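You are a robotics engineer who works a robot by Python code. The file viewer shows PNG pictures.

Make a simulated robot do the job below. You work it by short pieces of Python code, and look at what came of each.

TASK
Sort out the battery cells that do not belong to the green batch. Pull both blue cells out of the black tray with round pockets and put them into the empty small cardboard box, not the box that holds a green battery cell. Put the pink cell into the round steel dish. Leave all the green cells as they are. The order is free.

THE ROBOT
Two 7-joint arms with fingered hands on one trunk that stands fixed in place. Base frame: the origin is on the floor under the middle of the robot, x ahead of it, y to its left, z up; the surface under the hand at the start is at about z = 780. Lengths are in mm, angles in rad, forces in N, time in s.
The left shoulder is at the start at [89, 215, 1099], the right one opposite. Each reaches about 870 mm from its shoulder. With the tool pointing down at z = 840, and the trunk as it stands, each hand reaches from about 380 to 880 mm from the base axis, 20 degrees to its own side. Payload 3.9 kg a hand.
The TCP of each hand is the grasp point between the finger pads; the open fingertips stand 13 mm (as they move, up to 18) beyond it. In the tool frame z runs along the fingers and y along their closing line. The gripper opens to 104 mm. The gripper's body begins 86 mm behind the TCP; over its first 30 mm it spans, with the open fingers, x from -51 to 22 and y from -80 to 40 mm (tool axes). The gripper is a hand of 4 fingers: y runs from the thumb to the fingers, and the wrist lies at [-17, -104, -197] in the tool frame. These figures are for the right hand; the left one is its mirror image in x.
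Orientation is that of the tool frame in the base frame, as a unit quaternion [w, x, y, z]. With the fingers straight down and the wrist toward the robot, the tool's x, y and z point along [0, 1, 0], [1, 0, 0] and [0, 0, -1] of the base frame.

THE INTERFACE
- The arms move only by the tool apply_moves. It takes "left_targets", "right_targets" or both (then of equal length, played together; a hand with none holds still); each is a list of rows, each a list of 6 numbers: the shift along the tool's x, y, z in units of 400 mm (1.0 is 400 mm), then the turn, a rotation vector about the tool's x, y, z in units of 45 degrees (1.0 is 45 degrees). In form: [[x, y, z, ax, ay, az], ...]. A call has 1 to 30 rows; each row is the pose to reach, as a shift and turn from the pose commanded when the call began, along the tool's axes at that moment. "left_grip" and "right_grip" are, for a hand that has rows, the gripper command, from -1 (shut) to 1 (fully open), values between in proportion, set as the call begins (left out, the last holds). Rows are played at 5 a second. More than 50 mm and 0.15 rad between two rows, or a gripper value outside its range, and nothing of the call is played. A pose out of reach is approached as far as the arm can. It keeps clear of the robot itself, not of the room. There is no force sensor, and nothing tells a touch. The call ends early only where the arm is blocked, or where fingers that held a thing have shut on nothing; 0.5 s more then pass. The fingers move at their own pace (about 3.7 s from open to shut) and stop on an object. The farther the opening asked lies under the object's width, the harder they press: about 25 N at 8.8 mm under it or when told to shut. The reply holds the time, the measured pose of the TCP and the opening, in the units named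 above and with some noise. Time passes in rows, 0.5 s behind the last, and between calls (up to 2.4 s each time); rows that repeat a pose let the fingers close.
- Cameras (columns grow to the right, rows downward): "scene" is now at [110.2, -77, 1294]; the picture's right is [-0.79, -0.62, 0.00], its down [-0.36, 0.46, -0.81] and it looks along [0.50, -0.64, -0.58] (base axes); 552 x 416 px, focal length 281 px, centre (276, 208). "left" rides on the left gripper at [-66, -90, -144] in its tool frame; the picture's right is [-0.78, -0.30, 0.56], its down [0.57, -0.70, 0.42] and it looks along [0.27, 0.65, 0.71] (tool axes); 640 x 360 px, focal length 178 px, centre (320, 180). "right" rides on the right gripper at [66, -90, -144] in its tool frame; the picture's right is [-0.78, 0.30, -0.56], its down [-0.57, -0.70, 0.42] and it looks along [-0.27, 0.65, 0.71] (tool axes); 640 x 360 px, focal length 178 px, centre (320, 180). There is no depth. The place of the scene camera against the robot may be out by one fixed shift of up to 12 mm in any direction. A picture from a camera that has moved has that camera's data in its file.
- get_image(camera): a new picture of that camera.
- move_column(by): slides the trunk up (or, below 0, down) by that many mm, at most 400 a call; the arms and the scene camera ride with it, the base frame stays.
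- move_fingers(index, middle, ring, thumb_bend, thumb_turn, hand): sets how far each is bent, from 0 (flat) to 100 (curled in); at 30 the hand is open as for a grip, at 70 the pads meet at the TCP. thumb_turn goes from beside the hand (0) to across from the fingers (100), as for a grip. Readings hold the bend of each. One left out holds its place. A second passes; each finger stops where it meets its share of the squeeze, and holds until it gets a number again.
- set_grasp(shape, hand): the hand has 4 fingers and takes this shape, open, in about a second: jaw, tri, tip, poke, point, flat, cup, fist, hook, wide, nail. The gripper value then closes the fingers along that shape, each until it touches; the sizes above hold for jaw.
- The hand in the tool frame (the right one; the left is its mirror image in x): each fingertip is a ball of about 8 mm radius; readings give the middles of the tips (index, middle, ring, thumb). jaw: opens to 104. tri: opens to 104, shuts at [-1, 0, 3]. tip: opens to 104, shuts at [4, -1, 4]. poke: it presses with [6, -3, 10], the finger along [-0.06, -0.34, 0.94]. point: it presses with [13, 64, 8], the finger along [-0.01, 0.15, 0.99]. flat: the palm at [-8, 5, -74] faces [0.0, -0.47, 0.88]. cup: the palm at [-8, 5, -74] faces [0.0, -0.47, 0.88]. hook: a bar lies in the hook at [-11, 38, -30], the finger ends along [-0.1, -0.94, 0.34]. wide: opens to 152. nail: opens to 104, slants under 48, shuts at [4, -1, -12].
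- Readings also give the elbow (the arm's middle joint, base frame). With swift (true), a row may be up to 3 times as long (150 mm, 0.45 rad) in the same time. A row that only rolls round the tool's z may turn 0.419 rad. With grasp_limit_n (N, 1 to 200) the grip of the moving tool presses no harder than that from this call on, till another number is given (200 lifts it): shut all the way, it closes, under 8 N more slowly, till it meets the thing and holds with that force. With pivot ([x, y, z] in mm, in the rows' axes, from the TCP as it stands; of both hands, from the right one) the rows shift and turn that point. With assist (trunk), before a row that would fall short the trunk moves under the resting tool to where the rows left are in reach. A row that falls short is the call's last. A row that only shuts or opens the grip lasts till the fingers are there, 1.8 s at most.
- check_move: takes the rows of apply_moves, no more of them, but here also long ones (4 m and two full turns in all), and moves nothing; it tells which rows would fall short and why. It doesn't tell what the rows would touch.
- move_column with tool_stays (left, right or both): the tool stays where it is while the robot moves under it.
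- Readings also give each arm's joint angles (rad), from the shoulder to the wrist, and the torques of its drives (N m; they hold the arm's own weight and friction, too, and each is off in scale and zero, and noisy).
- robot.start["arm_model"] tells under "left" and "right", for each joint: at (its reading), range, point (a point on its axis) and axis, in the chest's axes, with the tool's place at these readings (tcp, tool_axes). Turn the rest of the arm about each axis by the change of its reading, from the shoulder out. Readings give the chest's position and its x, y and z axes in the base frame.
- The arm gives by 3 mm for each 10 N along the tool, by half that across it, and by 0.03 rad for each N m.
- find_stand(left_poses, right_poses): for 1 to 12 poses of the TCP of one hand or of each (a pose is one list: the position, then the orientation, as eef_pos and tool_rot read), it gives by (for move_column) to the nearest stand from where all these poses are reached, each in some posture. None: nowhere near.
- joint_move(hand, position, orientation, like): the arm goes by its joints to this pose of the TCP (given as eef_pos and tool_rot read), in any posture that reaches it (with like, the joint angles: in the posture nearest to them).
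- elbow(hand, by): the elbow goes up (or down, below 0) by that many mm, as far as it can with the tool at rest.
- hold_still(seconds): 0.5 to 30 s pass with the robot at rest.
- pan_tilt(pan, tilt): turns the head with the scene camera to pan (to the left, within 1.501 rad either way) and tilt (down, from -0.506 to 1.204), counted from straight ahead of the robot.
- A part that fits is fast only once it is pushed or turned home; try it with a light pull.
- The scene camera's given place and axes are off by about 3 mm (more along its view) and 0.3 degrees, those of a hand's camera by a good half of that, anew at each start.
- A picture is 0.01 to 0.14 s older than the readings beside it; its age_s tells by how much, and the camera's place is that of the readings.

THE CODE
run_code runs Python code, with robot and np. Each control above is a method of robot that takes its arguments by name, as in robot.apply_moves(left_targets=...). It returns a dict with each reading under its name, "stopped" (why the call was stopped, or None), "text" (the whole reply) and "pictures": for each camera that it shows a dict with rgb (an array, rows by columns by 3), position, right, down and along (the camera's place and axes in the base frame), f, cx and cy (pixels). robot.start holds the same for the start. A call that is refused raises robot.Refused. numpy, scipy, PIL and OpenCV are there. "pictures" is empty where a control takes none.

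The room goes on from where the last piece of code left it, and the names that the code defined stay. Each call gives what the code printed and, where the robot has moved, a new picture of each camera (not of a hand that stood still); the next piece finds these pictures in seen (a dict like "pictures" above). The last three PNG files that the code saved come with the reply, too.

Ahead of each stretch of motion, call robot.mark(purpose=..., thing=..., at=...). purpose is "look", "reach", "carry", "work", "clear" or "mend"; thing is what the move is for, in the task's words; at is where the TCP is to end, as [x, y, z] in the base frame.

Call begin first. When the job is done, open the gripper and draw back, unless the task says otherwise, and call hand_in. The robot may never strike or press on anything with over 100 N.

Request:
begin()

```text
The code runs in /workdir/runs/start0.
time: 0.0
left_eef_pos: [591.8, -75.0, 1157.4]
left_tool_rot: [0.0, 0.707, 0.707, 0.0]
left_width: 103.9
left_shape: jaw
left_bend: [30.0, 30.0, 30.0, 30.0, 98.0]
left_fingertips: [[-12.4, 58.8, 2.8], [11.6, 60.5, 3.1], [35.1, 59.7, -0.3], [0.1, -59.8, 0.9]]
left_joint angles: [1.976, 0.581, -1.108, 1.079, -1.801, 1.623, -2.239]
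left_joint torques: [17.07, 6.49, 7.32, -3.68, 0.52, -0.41, -0.16]
left_elbow: [345.1, 227.6, 1233.7]
right_eef_pos: [346.4, -496.7, 1128.7]
right_tool_rot: [0.001, 0.706, 0.708, 0.0]
right_width: 103.6
right_shape: jaw
right_bend: [30.0, 30.0, 30.0, 30.0, 98.0]
right_fingertips: [[12.3, 58.1, 3.4], [-11.9, 60.3, 3.7], [-34.3, 59.5, -0.6], [0.4, -60.1, 0.4]]
right_joint angles: [-0.88, 1.44, 1.522, 1.684, -1.356, 1.618, 3.011]
right_joint torques: [1.88, 7.71, 7.32, -0.99, 0.72, -0.76, 0.01]
right_elbow: [-19.6, -503.9, 1103.0]
trunk travel left (down, up): [-525.0, 415.0]
chest position: [1.2, -1.1, 1072.5]
chest axes: [[1.0, 0.0002, -0.0001], [-0.0002, 1.0, 0.0002], [0.0001, -0.0002, 1.0]]
head pan, tilt: [-0.908, 0.621]
at 0 s; pictures: scene, right, left
```

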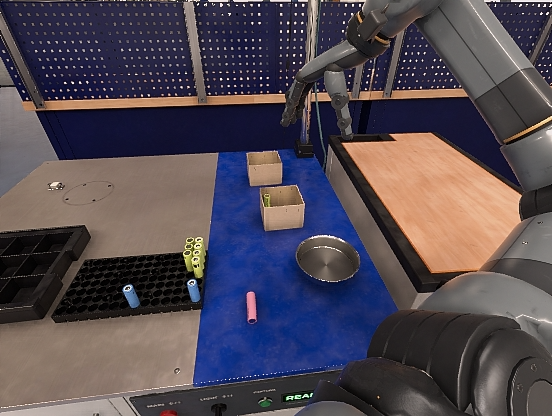

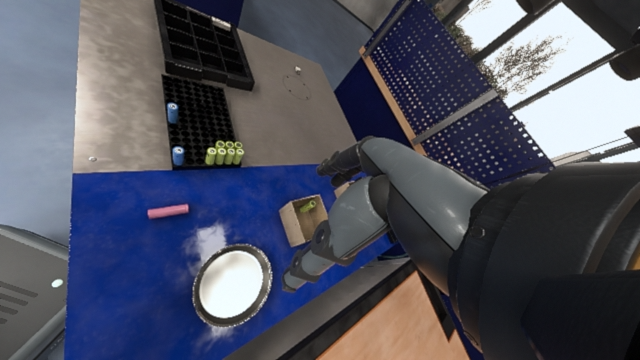

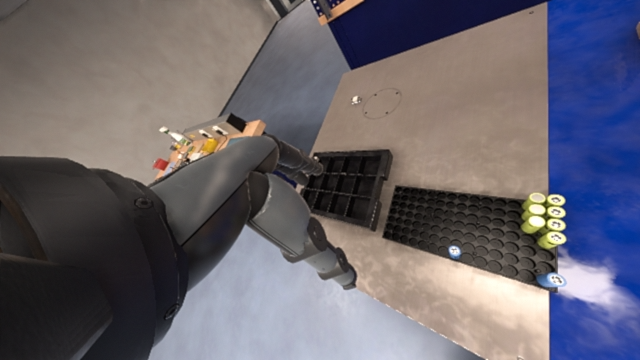

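```python
from PIL import Image
import json
S=robot.start
print(S.keys())
for k,p in S['pictures'].items():
    print(k,{a:(np.round(b,4).tolist() if a!='rgb' else b.shape) for a,b in p.items()})
    Image.fromarray(p['rgb']).resize((p['rgb'].shape[1]*3,p['rgb'].shape[0]*3),Image.LANCZOS).save(f'{k}0.png')
print(S['arm_model'])
```

```text
dict_keys(['stopped', 'text', 'time', 'left_eef_pos', 'left_tool_rot', 'left_width', 'left_shape', 'left_bend', 'left_fingertips', 'left_joint angles', 'left_joint torques', 'left_elbow', 'right_eef_pos', 'right_tool_rot', 'right_width', 'right_shape', 'right_bend', 'right_fingertips', 'right_joint angles', 'right_joint torques', 'right_elbow', 'trunk travel left (down, up)', 'chest position', 'chest axes', 'head pan, tilt', 'pictures', 'arm_model'])
scene {'position': [110.2, -77.0, 1294.0], 'right': [-0.7879, -0.6158, 0.0], 'down': [-0.3587, 0.4589, -0.8129], 'along': [0.5006, -0.6405, -0.5824], 'f': 281.3, 'cx': 276.0, 'cy': 208.0, 'age_s': 0.025, 'rgb': (416, 552, 3)}
right {'position': [258.6, -430.8, 1273.1], 'right': [0.2978, -0.7754, 0.5569], 'down': [-0.7008, -0.5737, -0.424], 'along': [0.6482, -0.264, -0.7142], 'f': 178.5, 'cx': 320.0, 'cy': 180.0, 'age_s': 0.041, 'rgb': (360, 640, 3)}
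left {'position': [502.0, -141.2, 1302.9], 'right': [-0.2962, -0.7759, -0.5571], 'down': [-0.7013, 0.5726, -0.4245], 'along': [0.6483, 0.2649, -0.7138], 'f': 178.5, 'cx': 320.0, 'cy': 180.0, 'age_s': 0.037, 'rgb': (360, 640, 3)}
{'left': {'at': [1.97641, 0.58207, -1.10846, 1.07949, -1.80066, 1.62263, -2.23873], 'range': [[-1.15192, 2.96706], [-0.40143, 2.56563], [-2.56563, 2.56563], [0.03491, 2.51327], [-2.86234, 2.86234], [-2.00713, 2.00713], [-3.00197, 3.00197]], 'point': [[69.8, 153.7, 0.1], [88.7, 214.8, 27.4], [165.3, 228.1, 66.0], [345.5, 230.4, 162.8], [418.4, 162.6, 216.4], [487.1, -57.2, 283.2], [520.2, -57.2, 239.3]], 'axis': [[0.0, -0.9554, -0.2953], [-0.3947, -0.2714, 0.8778], [-0.8825, -0.1539, -0.4444], [0.4673, -0.1808, -0.8654], [-0.463, 0.7838, -0.4138], [0.6268, 0.6197, 0.4724], [-0.6019, 0.0001, 0.7986]], 'slides': [False, False, False, False, False, False, False], 'tcp': [591.6, -74.1, 86.7], 'tool_axes': [[-0.0002, 1.0, -0.0002], [1.0, 0.0002, 0.0], [0.0, -0.0002, -1.0]]}, 'right': {'at': [-0.88017, 1.43937, 1.5214, 1.68477, -1.35682, 1.61792, 3.00999], 'range': [[-1.15192, 2.96706], [-0.40143, 2.56563], [-2.56563, 2.56563], [0.03491, 2.51327], [-2.86234, 2.86234], [-2.00713, 2.00713], [-3.00197, 3.00197]], 'point': [[69.8, -153.3, 0.1], [54.0, -220.6, 7.2], [26.1, -302.8, 8.5], [-17.4, -501.5, 30.4], [58.7, -544.5, 102.1], [241.9, -513.6, 253.7], [275.0, -513.6, 209.8]], 'axis': [[0.0, -0.9553, 0.2957], [-0.6371, 0.2279, 0.7363], [-0.3223, -0.9465, 0.0141], [-0.6017, 0.2164, 0.7688], [0.7627, -0.1302, 0.6335], [0.1039, 0.9915, 0.0786], [0.6017, 0.0002, -0.7987]], 'slides': [False, False, False, False, False, False, False], 'tcp': [346.3, -496.8, 57.1], 'tool_axes': [[-0.0009, 1.0, -0.0004], [1.0, 0.0009, -0.0001], [-0.0001, -0.0004, -1.0]]}}
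at 0 s; pictures: scene0.png, right0.png, left0.png
```

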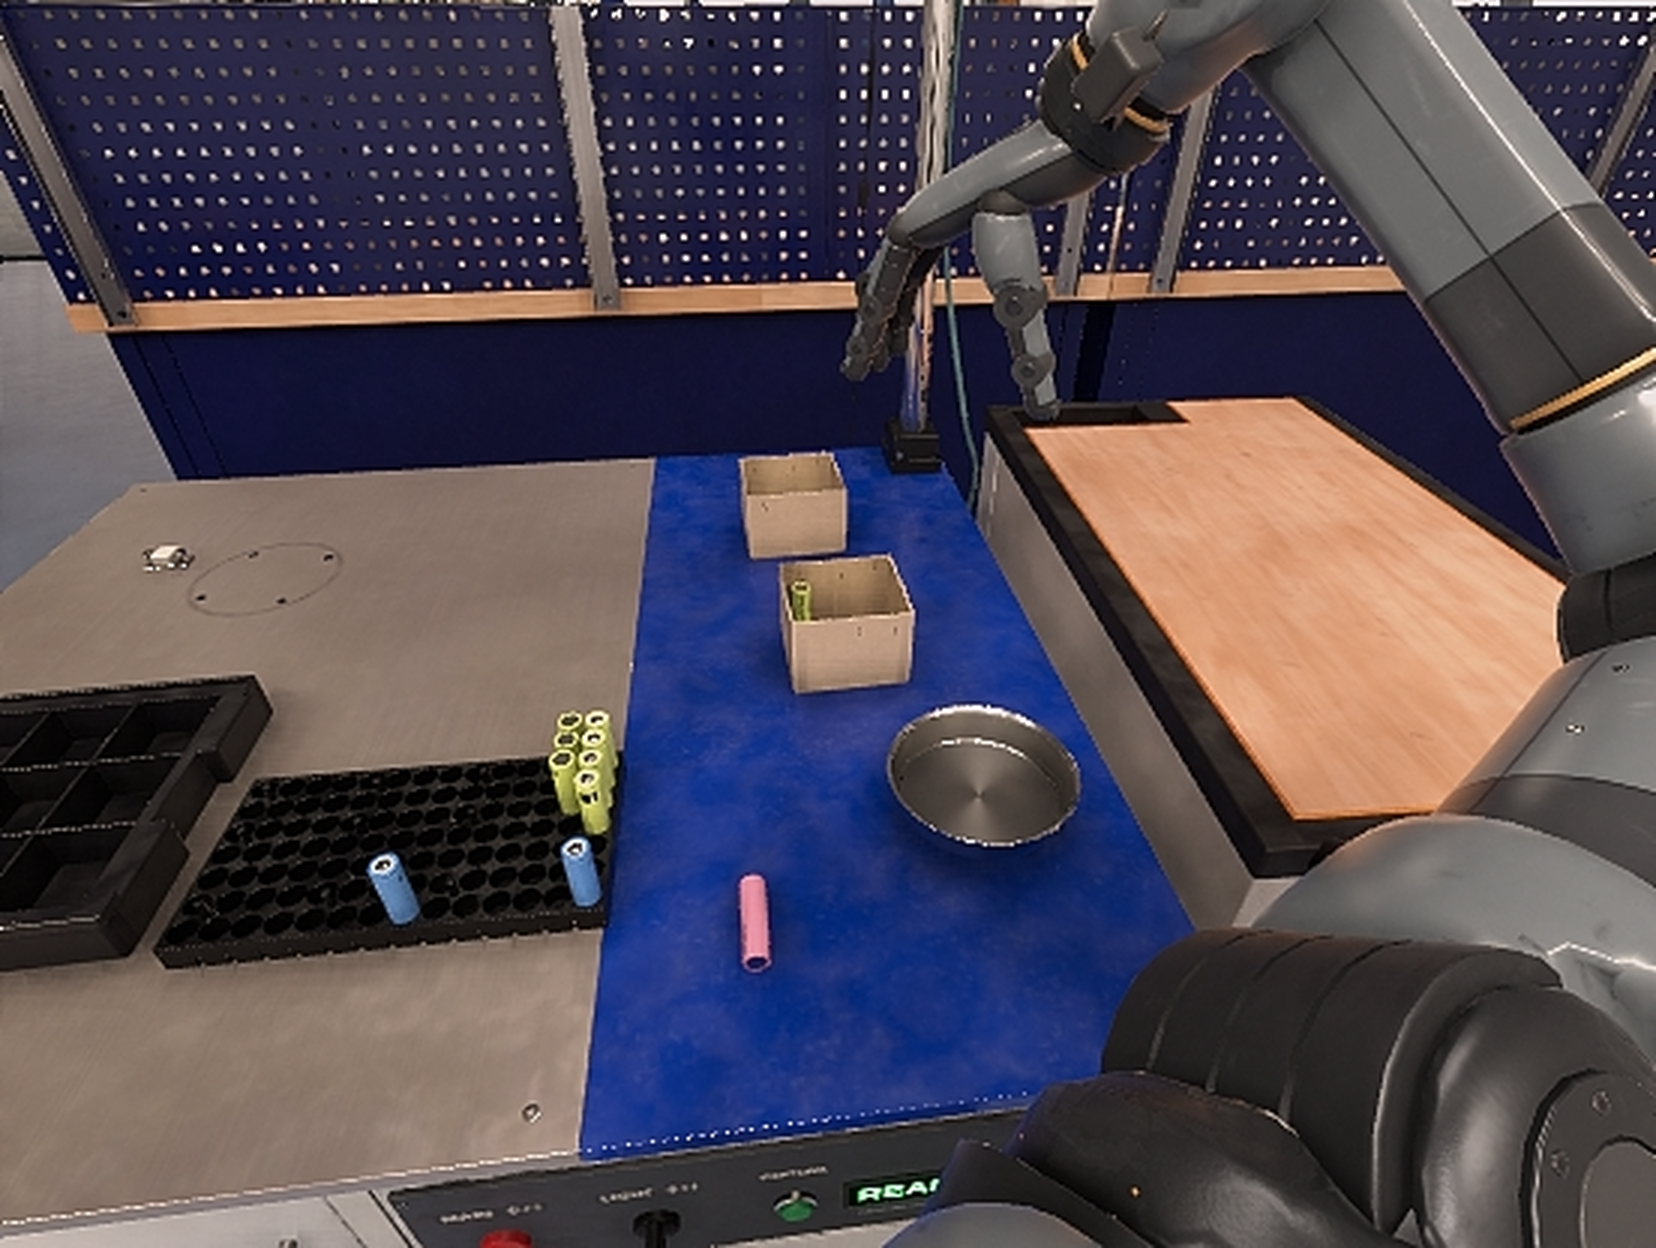

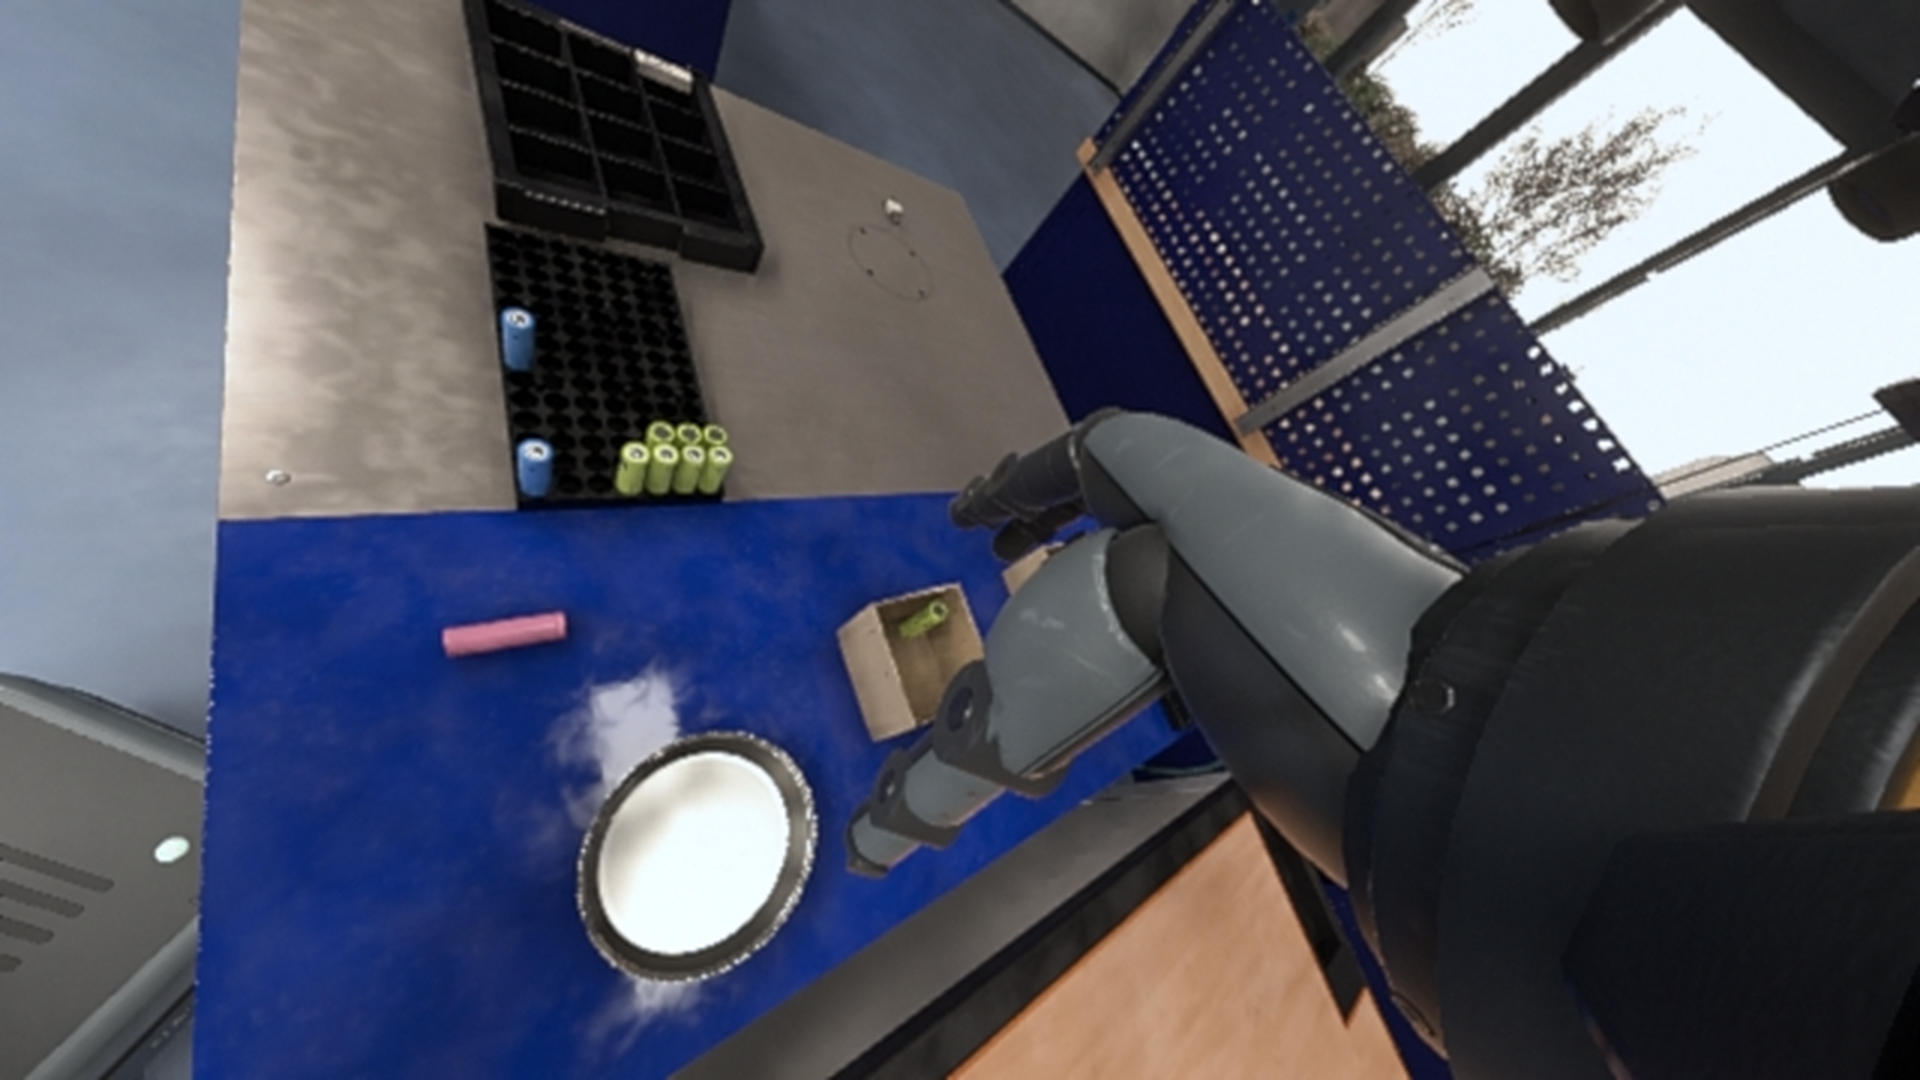

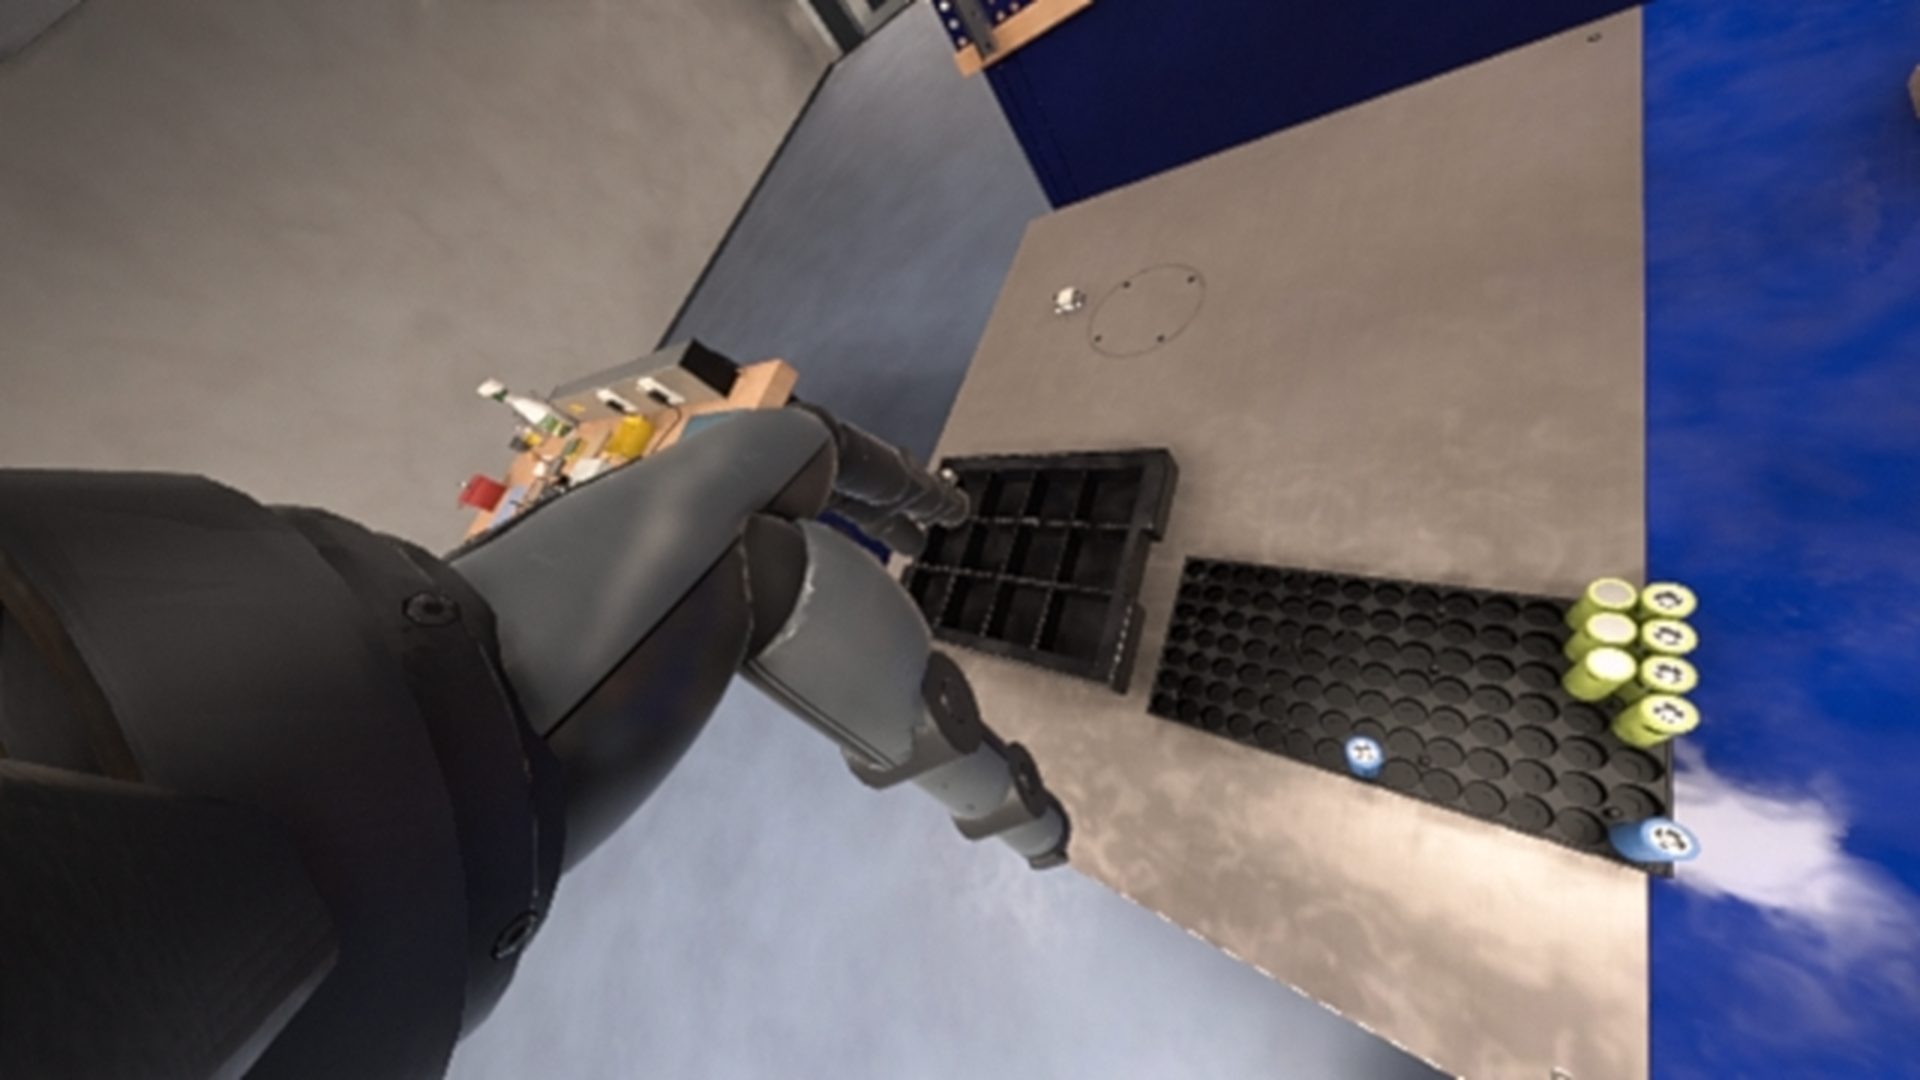

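```python
from PIL import ImageDraw
from scipy.spatial.transform import Rotation as Rot
P0=S['pictures']
def ray(p,u,v):
    d=np.array(p['along'])+np.array(p['right'])*(u-p['cx'])/p['f']+np.array(p['down'])*(v-p['cy'])/p['f']
    return np.array(p['position'],float),d/np.linalg.norm(d)
def tri(obs):
    A=np.zeros((3,3));b=np.zeros(3);R=[]
    for p,u,v in obs:
        o,d=ray(p,u,v);M=np.eye(3)-np.outer(d,d);A+=M;b+=M@o;R.append((o,M))
    x=np.linalg.solve(A,b)
    return np.round(x,1),[round(float(np.linalg.norm(M@(x-o))),1) for o,M in R]
def onz(p,u,v,z):
    o,d=ray(p,u,v);return np.round(o+d*(z-o[2])/d[2],1)
def proj(p,X):
    d=np.array(X,float)-np.array(p['position']);z=d@np.array(p['along'])
    return np.array([p['cx']+p['f']*(d@np.array(p['right']))/z,p['cy']+p['f']*(d@np.array(p['down']))/z]).T
def crop(p,box,name,k=10,pts=None,grid=10,lines=None):
    x0,y0,x1,y1=box
    im=Image.fromarray(p['rgb']).crop(box).resize(((x1-x0)*k,(y1-y0)*k),Image.BICUBIC)
    d=ImageDraw.Draw(im)
    if grid:
        for x in range((x0//grid+1)*grid,x1,grid):
            d.line([((x-x0)*k,0),((x-x0)*k,10)],fill='yellow');d.text(((x-x0)*k+2,10),str(x),fill='yellow')
        for y in range((y0//grid+1)*grid,y1,grid):
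            d.line([(0,(y-y0)*k),(10,(y-y0)*k)],fill='yellow');d.text((12,(y-y0)*k-5),str(y),fill='yellow')
    if pts is not None:
        for X in pts:
            u,v=proj(p,X);u=(u-x0)*k;v=(v-y0)*k
            d.ellipse([u-1.5,v-1.5,u+1.5,v+1.5],fill='red')
    im.save(name);return im
s,r,l=P0['scene'],P0['right'],P0['left']
print('blueA',tri([(s,384/3,862/3),(r,518/3,319/3),(l,1363/3,752/3)]))
print('blueB',tri([(s,576/3,846/3),(r,535/3,451/3),(l,1670/3,839/3)]))
print('screw',tri([(s,531/3,1111/3),(r,277/3,477/3),(l,1562/3,1077/3)]))
print('green near',tri([(s,588/3,778/3),(r,636/3,454/3),(l,1671/3,714/3)]))
print('cover',tri([(s,329/3,557/3),(r,921/3,294/3),(l,1191/3,279/3)]))
print('cover',tri([(s,201/3,598/3),(r,862/3,231/3),(l,1098/3,339/3)]))
print('cover',tri([(s,282/3,601/3),(r,870/3,273/3),(l,1161/3,339/3)]))
crop(s,(100,220,280,340),'a.png',8)
crop(s,(230,140,370,290),'b.png',8)
crop(r,(135,90,255,230),'c.png',9)
```

```text
blueA (array([ 550.7, -175. ,  854.6]), [3.3, 2.4, 3.0])
blueB (array([ 463.9, -259.9,  854.8]), [2.2, 2.1, 2.2])
screw (array([ 385.7, -151.6,  785.9]), [2.2, 3.2, 2.8])
green near (array([ 507.9, -305.2,  853.4]), [1.9, 1.9, 1.8])
cover (array([1097.4, -383.9,  781.4]), [3.4, 3.9, 4.3])
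cover (array([1116. , -253.7,  784.7]), [4.2, 3.0, 4.2])
cover (array([1043.7, -306.6,  781.9]), [3.3, 3.0, 3.4])
at 0 s; pictures: a.png, b.png, c.png
```

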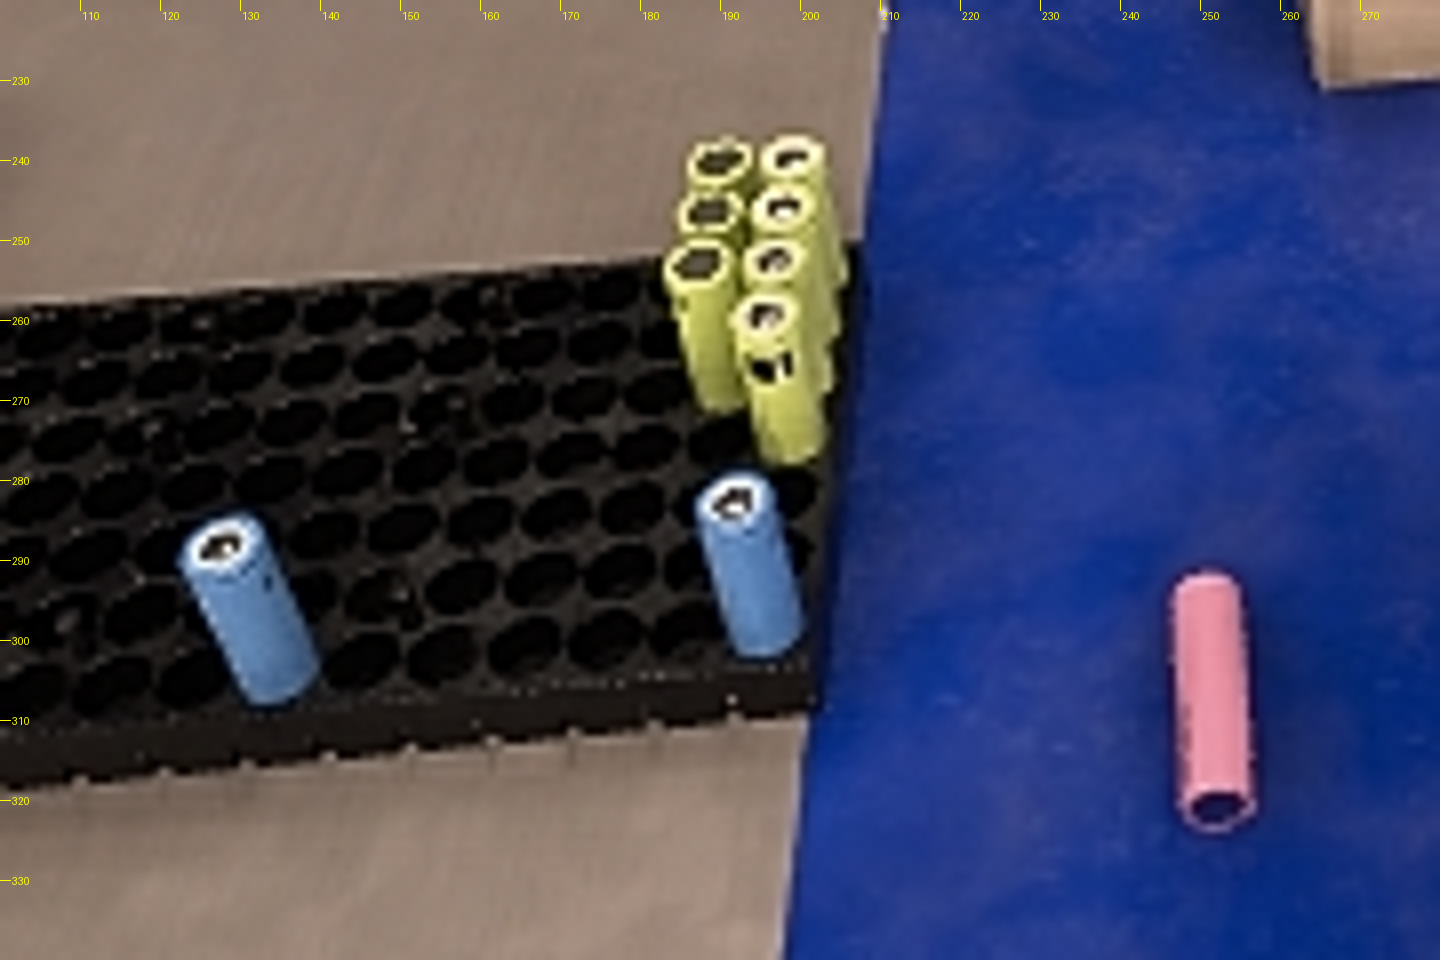

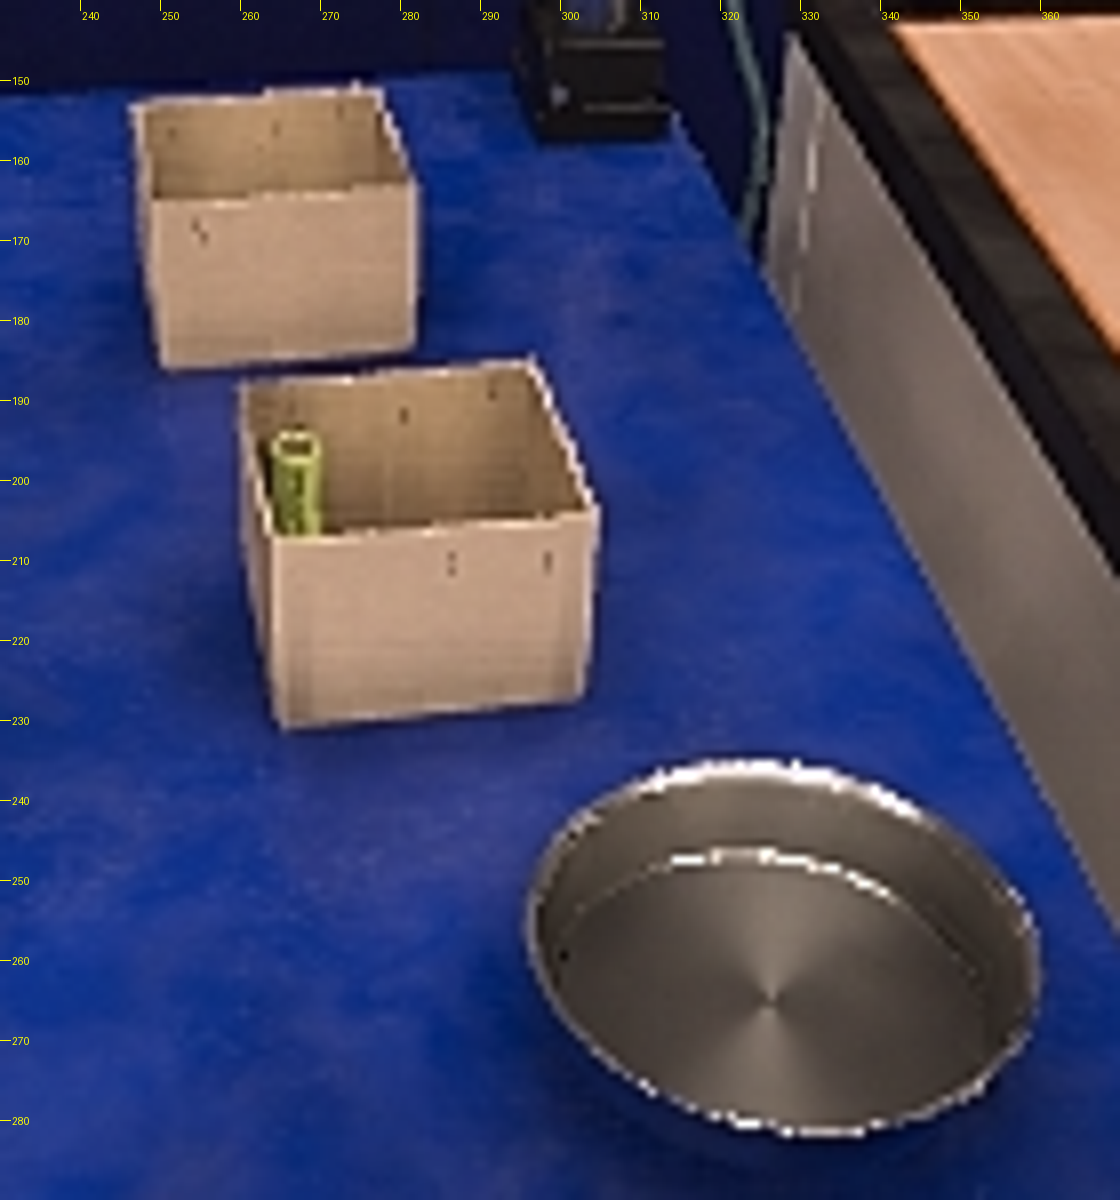

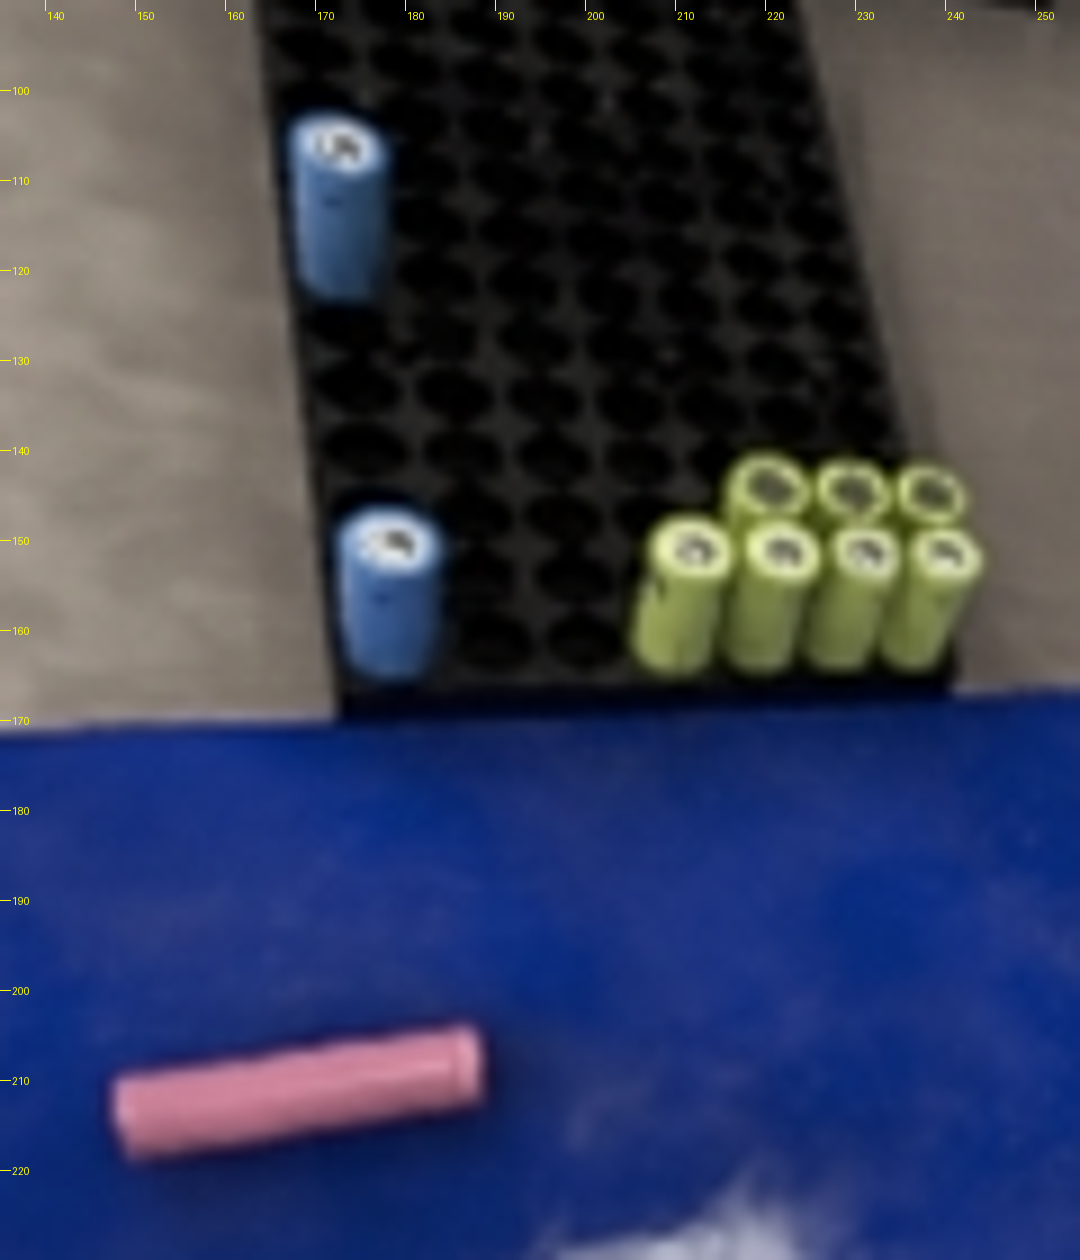

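```python
crop(l,(430,180,590,310),'a.png',9)
crop(r,(180,170,370,340),'b.png',7)
crop(s,(260,60,380,160),'c.png',10,pts=[np.array(S['right_eef_pos'])+Rot.from_quat(np.roll(S['right_tool_rot'],-1)).apply(t) for t in S['right_fingertips']])
```

```text
at 0 s; pictures: a.png, b.png, c.png
```

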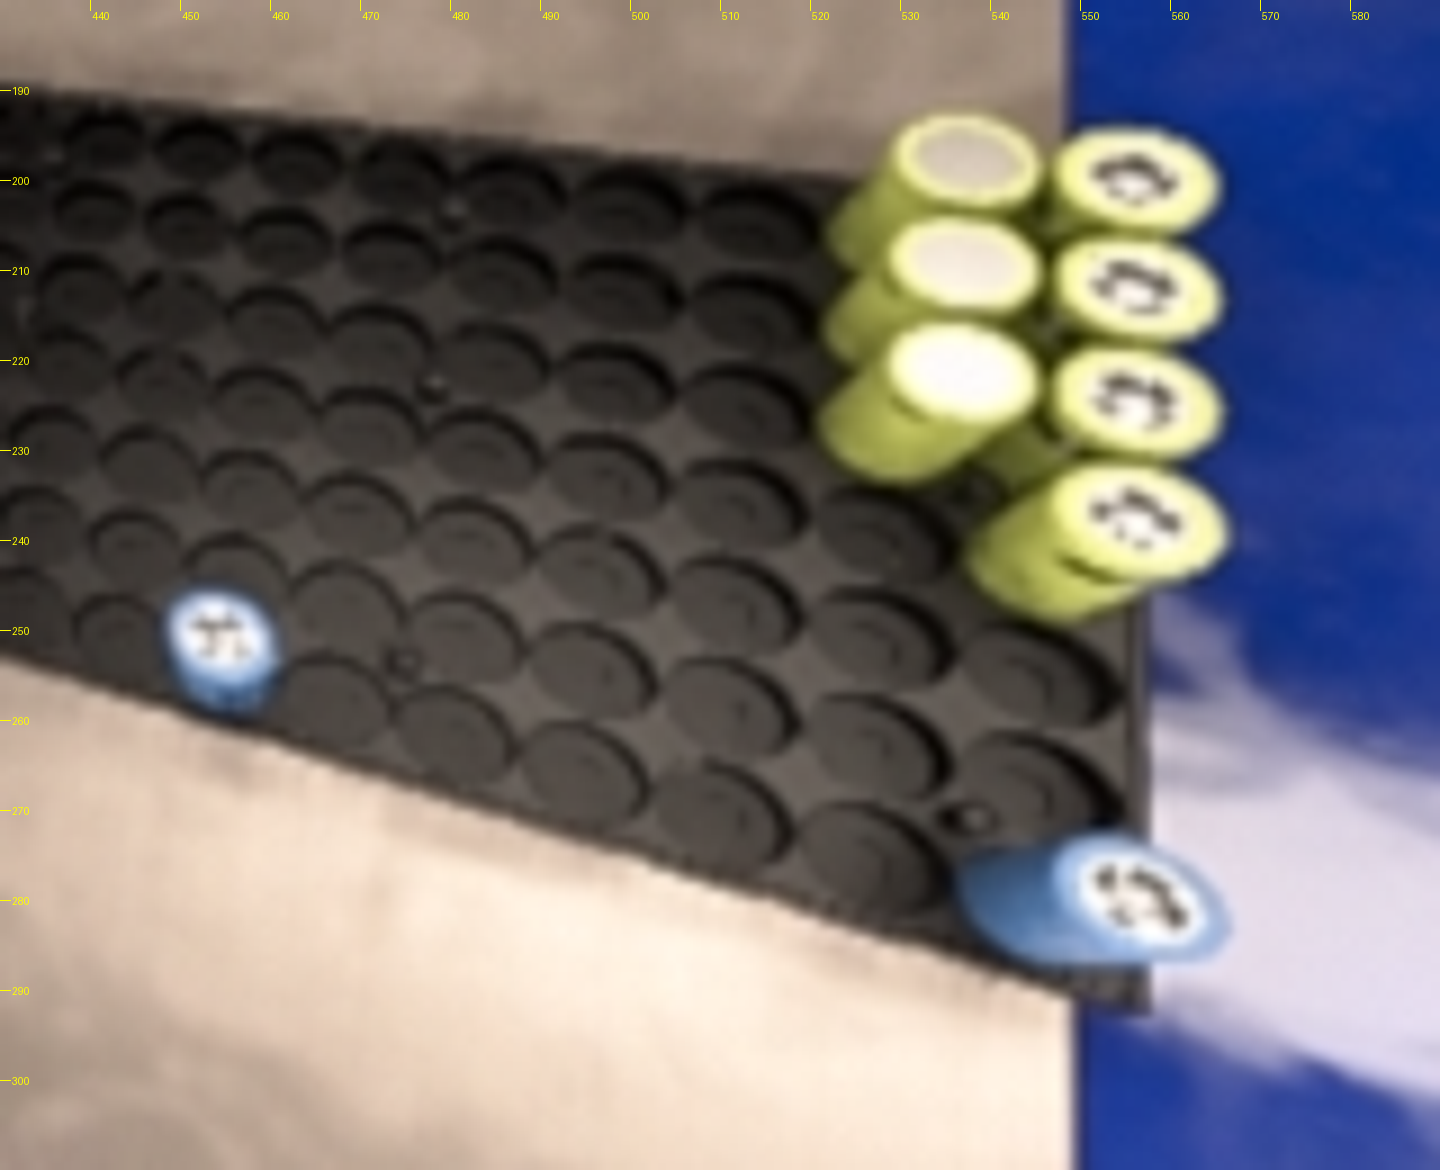

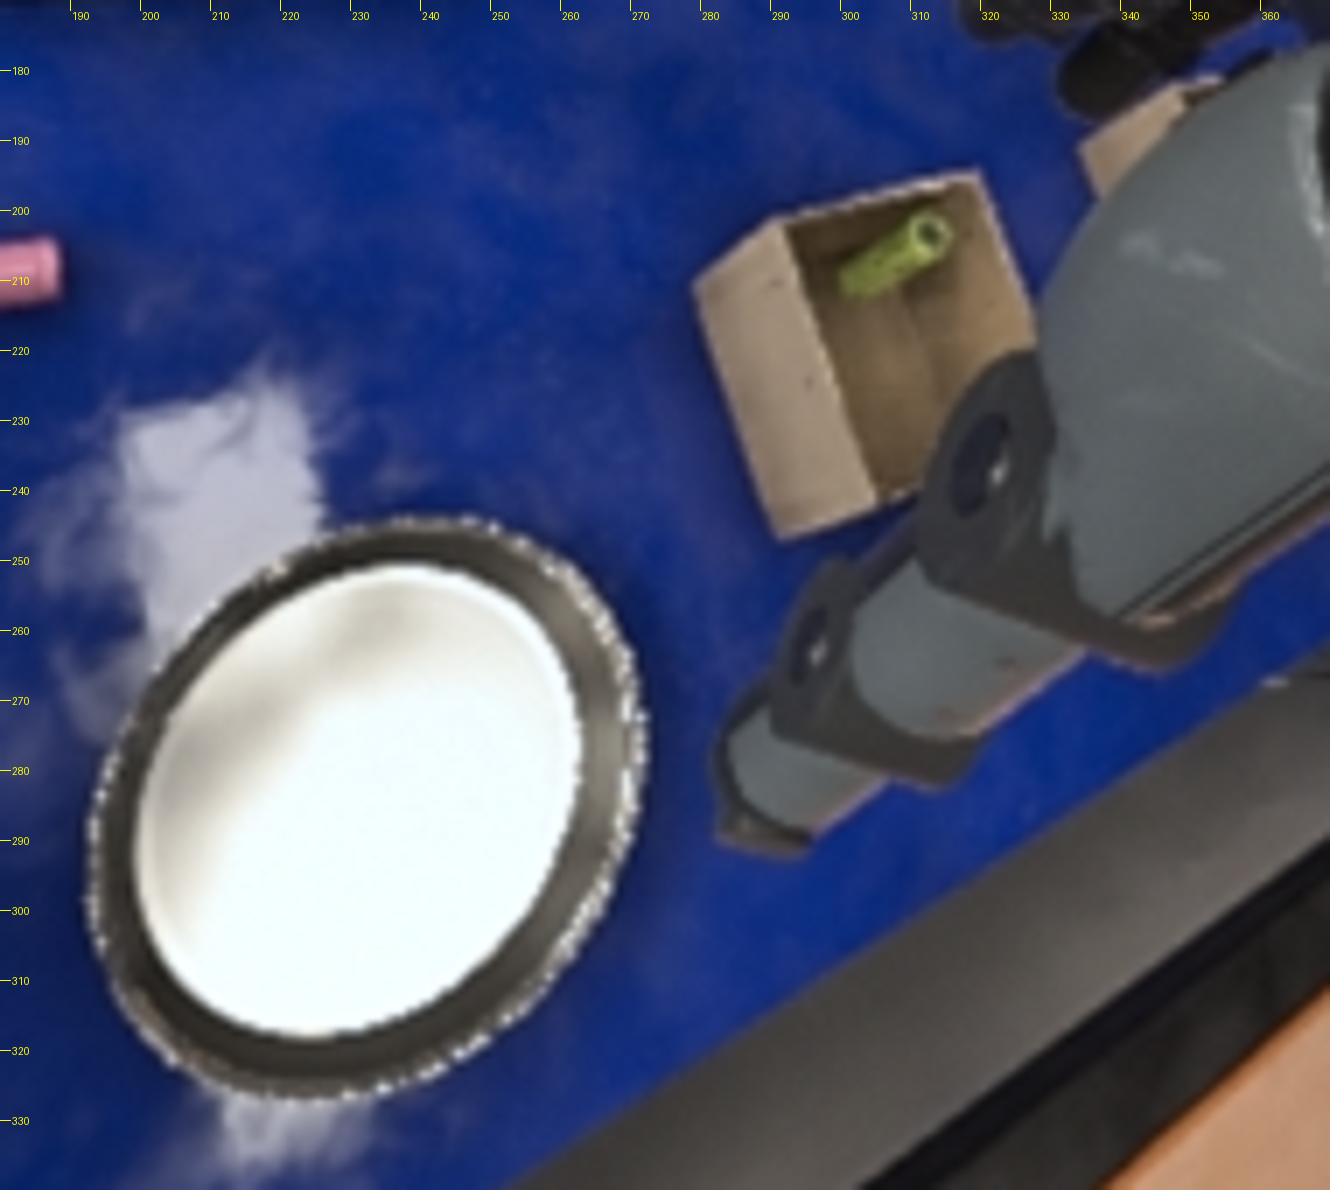

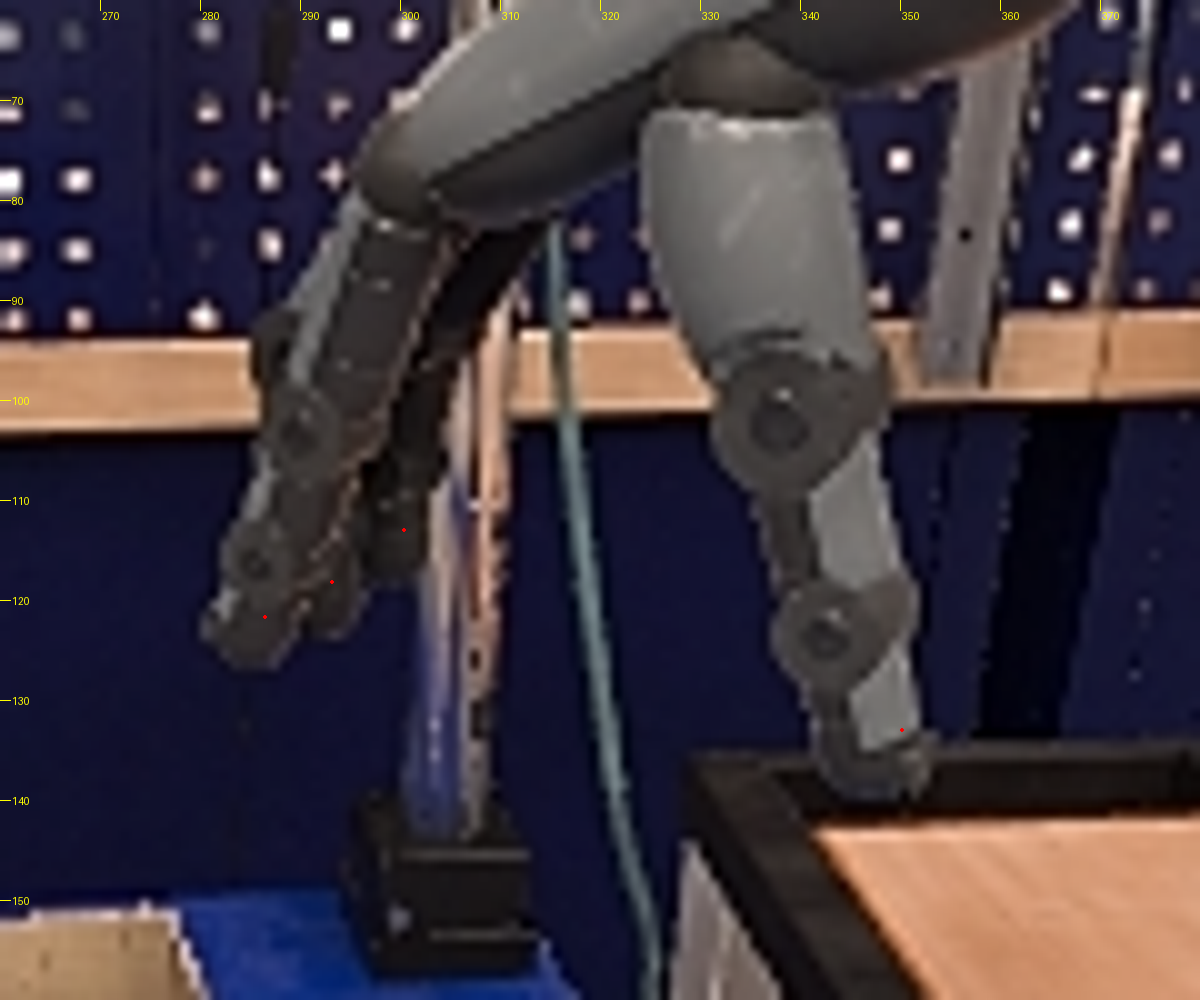

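```python
from scipy.optimize import least_squares
VIEWS={'s0':('scene',s),'r0':('right',r),'l0':('left',l)}
OBS={
'A':{'s0':(127.5,288.0),'r0':(172.7,106.2),'l0':(454.3,250.6)},
'B':{'s0':(191.6,282.7),'r0':(178.5,150.3),'l0':(556.7,279.7)},
'g1':{'s0':(195.7,259.4),'r0':(211.9,151.1),'l0':(556.5,238.0)},
'g2':{'s0':(196.8,252.5),'r0':(222.0,151.4),'l0':(556.5,224.7)},
'g3':{'s0':(197.9,246.0),'r0':(231.2,151.5),'l0':(556.4,212.1)},
'g4':{'s0':(199.0,239.6),'r0':(240.0,151.5),'l0':(556.3,200.1)},
'g5':{'s0':(187.1,253.0),'r0':(220.6,144.2),'l0':(536.9,221.3)},
'g6':{'s0':(188.5,246.5),'r0':(229.8,144.8),'l0':(537.1,209.4)},
'g7':{'s0':(190.0,240.1),'r0':(238.5,145.0),'l0':(537.3,197.8)},
'n_tnl':{'s0':(264.1,207.2),'r0':(291.8,201.5)},
'n_tfl':{'s0':(260.0,188.0),'r0':(319.5,194.5)},
'n_tnr':{'s0':(304.4,203.6),'r0':(305,241.5)},
'n_bnl':{'s0':(265.2,231.3),'r0':(279,210.3)},
'n_bnr':{'s0':(302.8,227.3),'r0':(291.4,247.3)},
'gbox':{'s0':(267,195.5),'r0':(312.8,203)},
'f_bnl':{'s0':(250.3,186.2),'r0':(334.2,191)},
'f_tnl':{'s0':(248.8,165),'r0':(348.2,182.2)},
'screw':{'s0':(177,370.4),'r0':(92.5,159)},
'c1':{'s0':(329/3,557/3),'r0':(921/3,294/3),'l0':(1191/3,279/3)},
'c2':{'s0':(201/3,598/3),'r0':(862/3,231/3),'l0':(1098/3,339/3)},
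'c3':{'s0':(282/3,601/3),'r0':(870/3,273/3),'l0':(1161/3,339/3)},
}
def Rq(q): return Rot.from_quat(np.roll(q,-1))
def tips(st,h='right'): return np.array(st[h+'_eef_pos'])+Rq(st[h+'_tool_rot']).apply(st[h+'_fingertips'])
KNOWN=[('s0',X,uv) for X,uv in zip(tips(S),[(285.3,122.6),(292.3,119.5),(298.9,114.2),(347.2,134.6)])]
CI={'scene':0,'right':1,'left':2}
def adj(p,c):
    M=np.array([p['right'],p['down'],p['along']]).T
    M2=M@Rot.from_rotvec(c[3:]).as_matrix()
    q=dict(p);q['position']=np.array(p['position'])+M@c[:3];q['right'],q['down'],q['along']=M2.T
    return q
def bundle(verbose=True):
    names=list(OBS)
    X0=np.array([tri([(VIEWS[v][1],*uv) for v,uv in OBS[n].items()])[0] for n in names])
    sig=np.array([[6,6,7,.004,.004,.004],[1.3,1.3,2,.003,.003,.003],[1.3,1.3,2,.003,.003,.003]])
    def f(x):
        C=x[:18].reshape(3,6)*sig;X=x[18:].reshape(-1,3)
        V={k:adj(p,C[CI[c]]) for k,(c,p) in VIEWS.items()}
        res=[x[:18]]
        for n,Xn in zip(names,X):
            for v,uv in OBS[n].items(): res.append((proj(V[v],Xn)-uv)/0.35)
        for v,Xk,uv in KNOWN: res.append((proj(V[v],Xk)-uv)/0.9)
        zz=[X[names.index(n),2] for n in ['A','B','g1','g2','g3','g4','g5','g6','g7']]
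        res.append((np.array(zz)-np.mean(zz))/0.4)
        zz=[X[names.index(n),2] for n in ['c1','c2','c3','screw','n_bnl','n_bnr','f_bnl']]
        res.append((np.array(zz)-np.mean(zz))/1.5)
        return np.concatenate(res)
    o=least_squares(f,np.r_[np.zeros(18),X0.ravel()],loss='soft_l1')
    C=o.x[:18].reshape(3,6)*sig;X=dict(zip(names,o.x[18:].reshape(-1,3)))
    if verbose:
        print(np.round(C,4),'rms',np.sqrt(np.mean(o.fun**2)))
        for n in names: print(n,np.round(X[n],1))
    return C,X
np.set_printoptions(suppress=True,linewidth=150)
C,X=bundle()
sa,ra,la=adj(s,C[0]),adj(r,C[1]),adj(l,C[2])
zt=X['n_tnl'][2]
print('far box top',[onz(sa,u,v,zt) for u,v in [(248.8,165),(281.8,162.7),(277.3,151),(246.6,153)]])
print('near box top',[onz(sa,u,v,zt) for u,v in [(264.1,207.2),(304.4,203.6),(296.6,185),(260,188)]])
print('pink near end',tri([(sa,252.2,320.8),(ra,148.2,214.3)]))
for z in (789,792,795):
    print(z,onz(sa,252.2,320.8,z),onz(ra,148.2,214.3,z),onz(sa,250.6,294,z),onz(ra,188,208.2,z))
print('dish',tri([(sa,326.1,265.1),(ra,231.5,283.5)]),onz(sa,326.1,265.1,784))
```

```text
[[ 1.7079  1.0172 -9.4403  0.001  -0.0007 -0.0016]
 [ 0.6096  1.9284 -1.2195  0.0009  0.0032  0.0015]
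 [ 0.4324  0.652   0.155  -0.0007  0.0011  0.0023]] rms 0.3742756731205656
A [ 552.  -173.1  851. ]
B [ 464.1 -259.1  851.1]
g1 [ 508.4 -304.5  851.1]
g2 [ 523.6 -320.1  851. ]
g3 [ 538.6 -335.4  851. ]
g4 [ 553.7 -350.7  851.1]
g5 [ 538.7 -305.8  851.1]
g6 [ 553.6 -321.1  851. ]
g7 [ 568.8 -336.5  851.1]
n_tnl [ 506.7 -534.5  863.1]
n_tfl [ 580.6 -602.6  862.8]
n_tnr [ 429.  -611.1  866.4]
n_bnl [ 505.  -532.6  781.3]
n_bnr [ 430.2 -614.9  780.7]
gbox [ 548.9 -597.   851.6]
f_bnl [ 703.7 -689.7  781.1]
f_tnl [ 704.  -689.3  864.4]
screw [ 384.2 -149.7  782. ]
c1 [1100.  -384.2  780.7]
c2 [1122.6 -253.5  781.2]
c3 [1046.6 -306.3  780.7]
far box top [array([ 706.3, -691.4,  863.1]), array([ 628.9, -774.3,  863.1]), array([ 700.3, -840.9,  863.1]), array([ 777.9, -757.4,  863.1])]
near box top [array([ 506.7, -534.5,  863.1]), array([ 431.3, -615.3,  863.1]), array([ 504. , -683.1,  863.1]), array([ 579.3, -602.1,  863.1])]
pink near end (array([ 340.6, -297.9,  791.3]), [0.1, 0.1])
789 [ 341.8 -298.9  789. ] [ 340.9 -297.3  789. ] [ 387.7 -344.7  789. ] [ 387.2 -343.9  789. ]
792 [ 340.4 -297.6  792. ] [ 340.4 -298.1  792. ] [ 386.1 -343.1  792. ] [ 386.3 -344.4  792. ]
795 [ 339.  -296.2  795. ] [ 339.9 -299.   795. ] [ 384.4 -341.5  795. ] [ 385.5 -345.   795. ]
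dish (array([ 295.7, -513.6,  797.5]), [1.7, 1.7]) [ 302.6 -524.9  784. ]
at 0 s; pictures: none, as the robot has not moved
```

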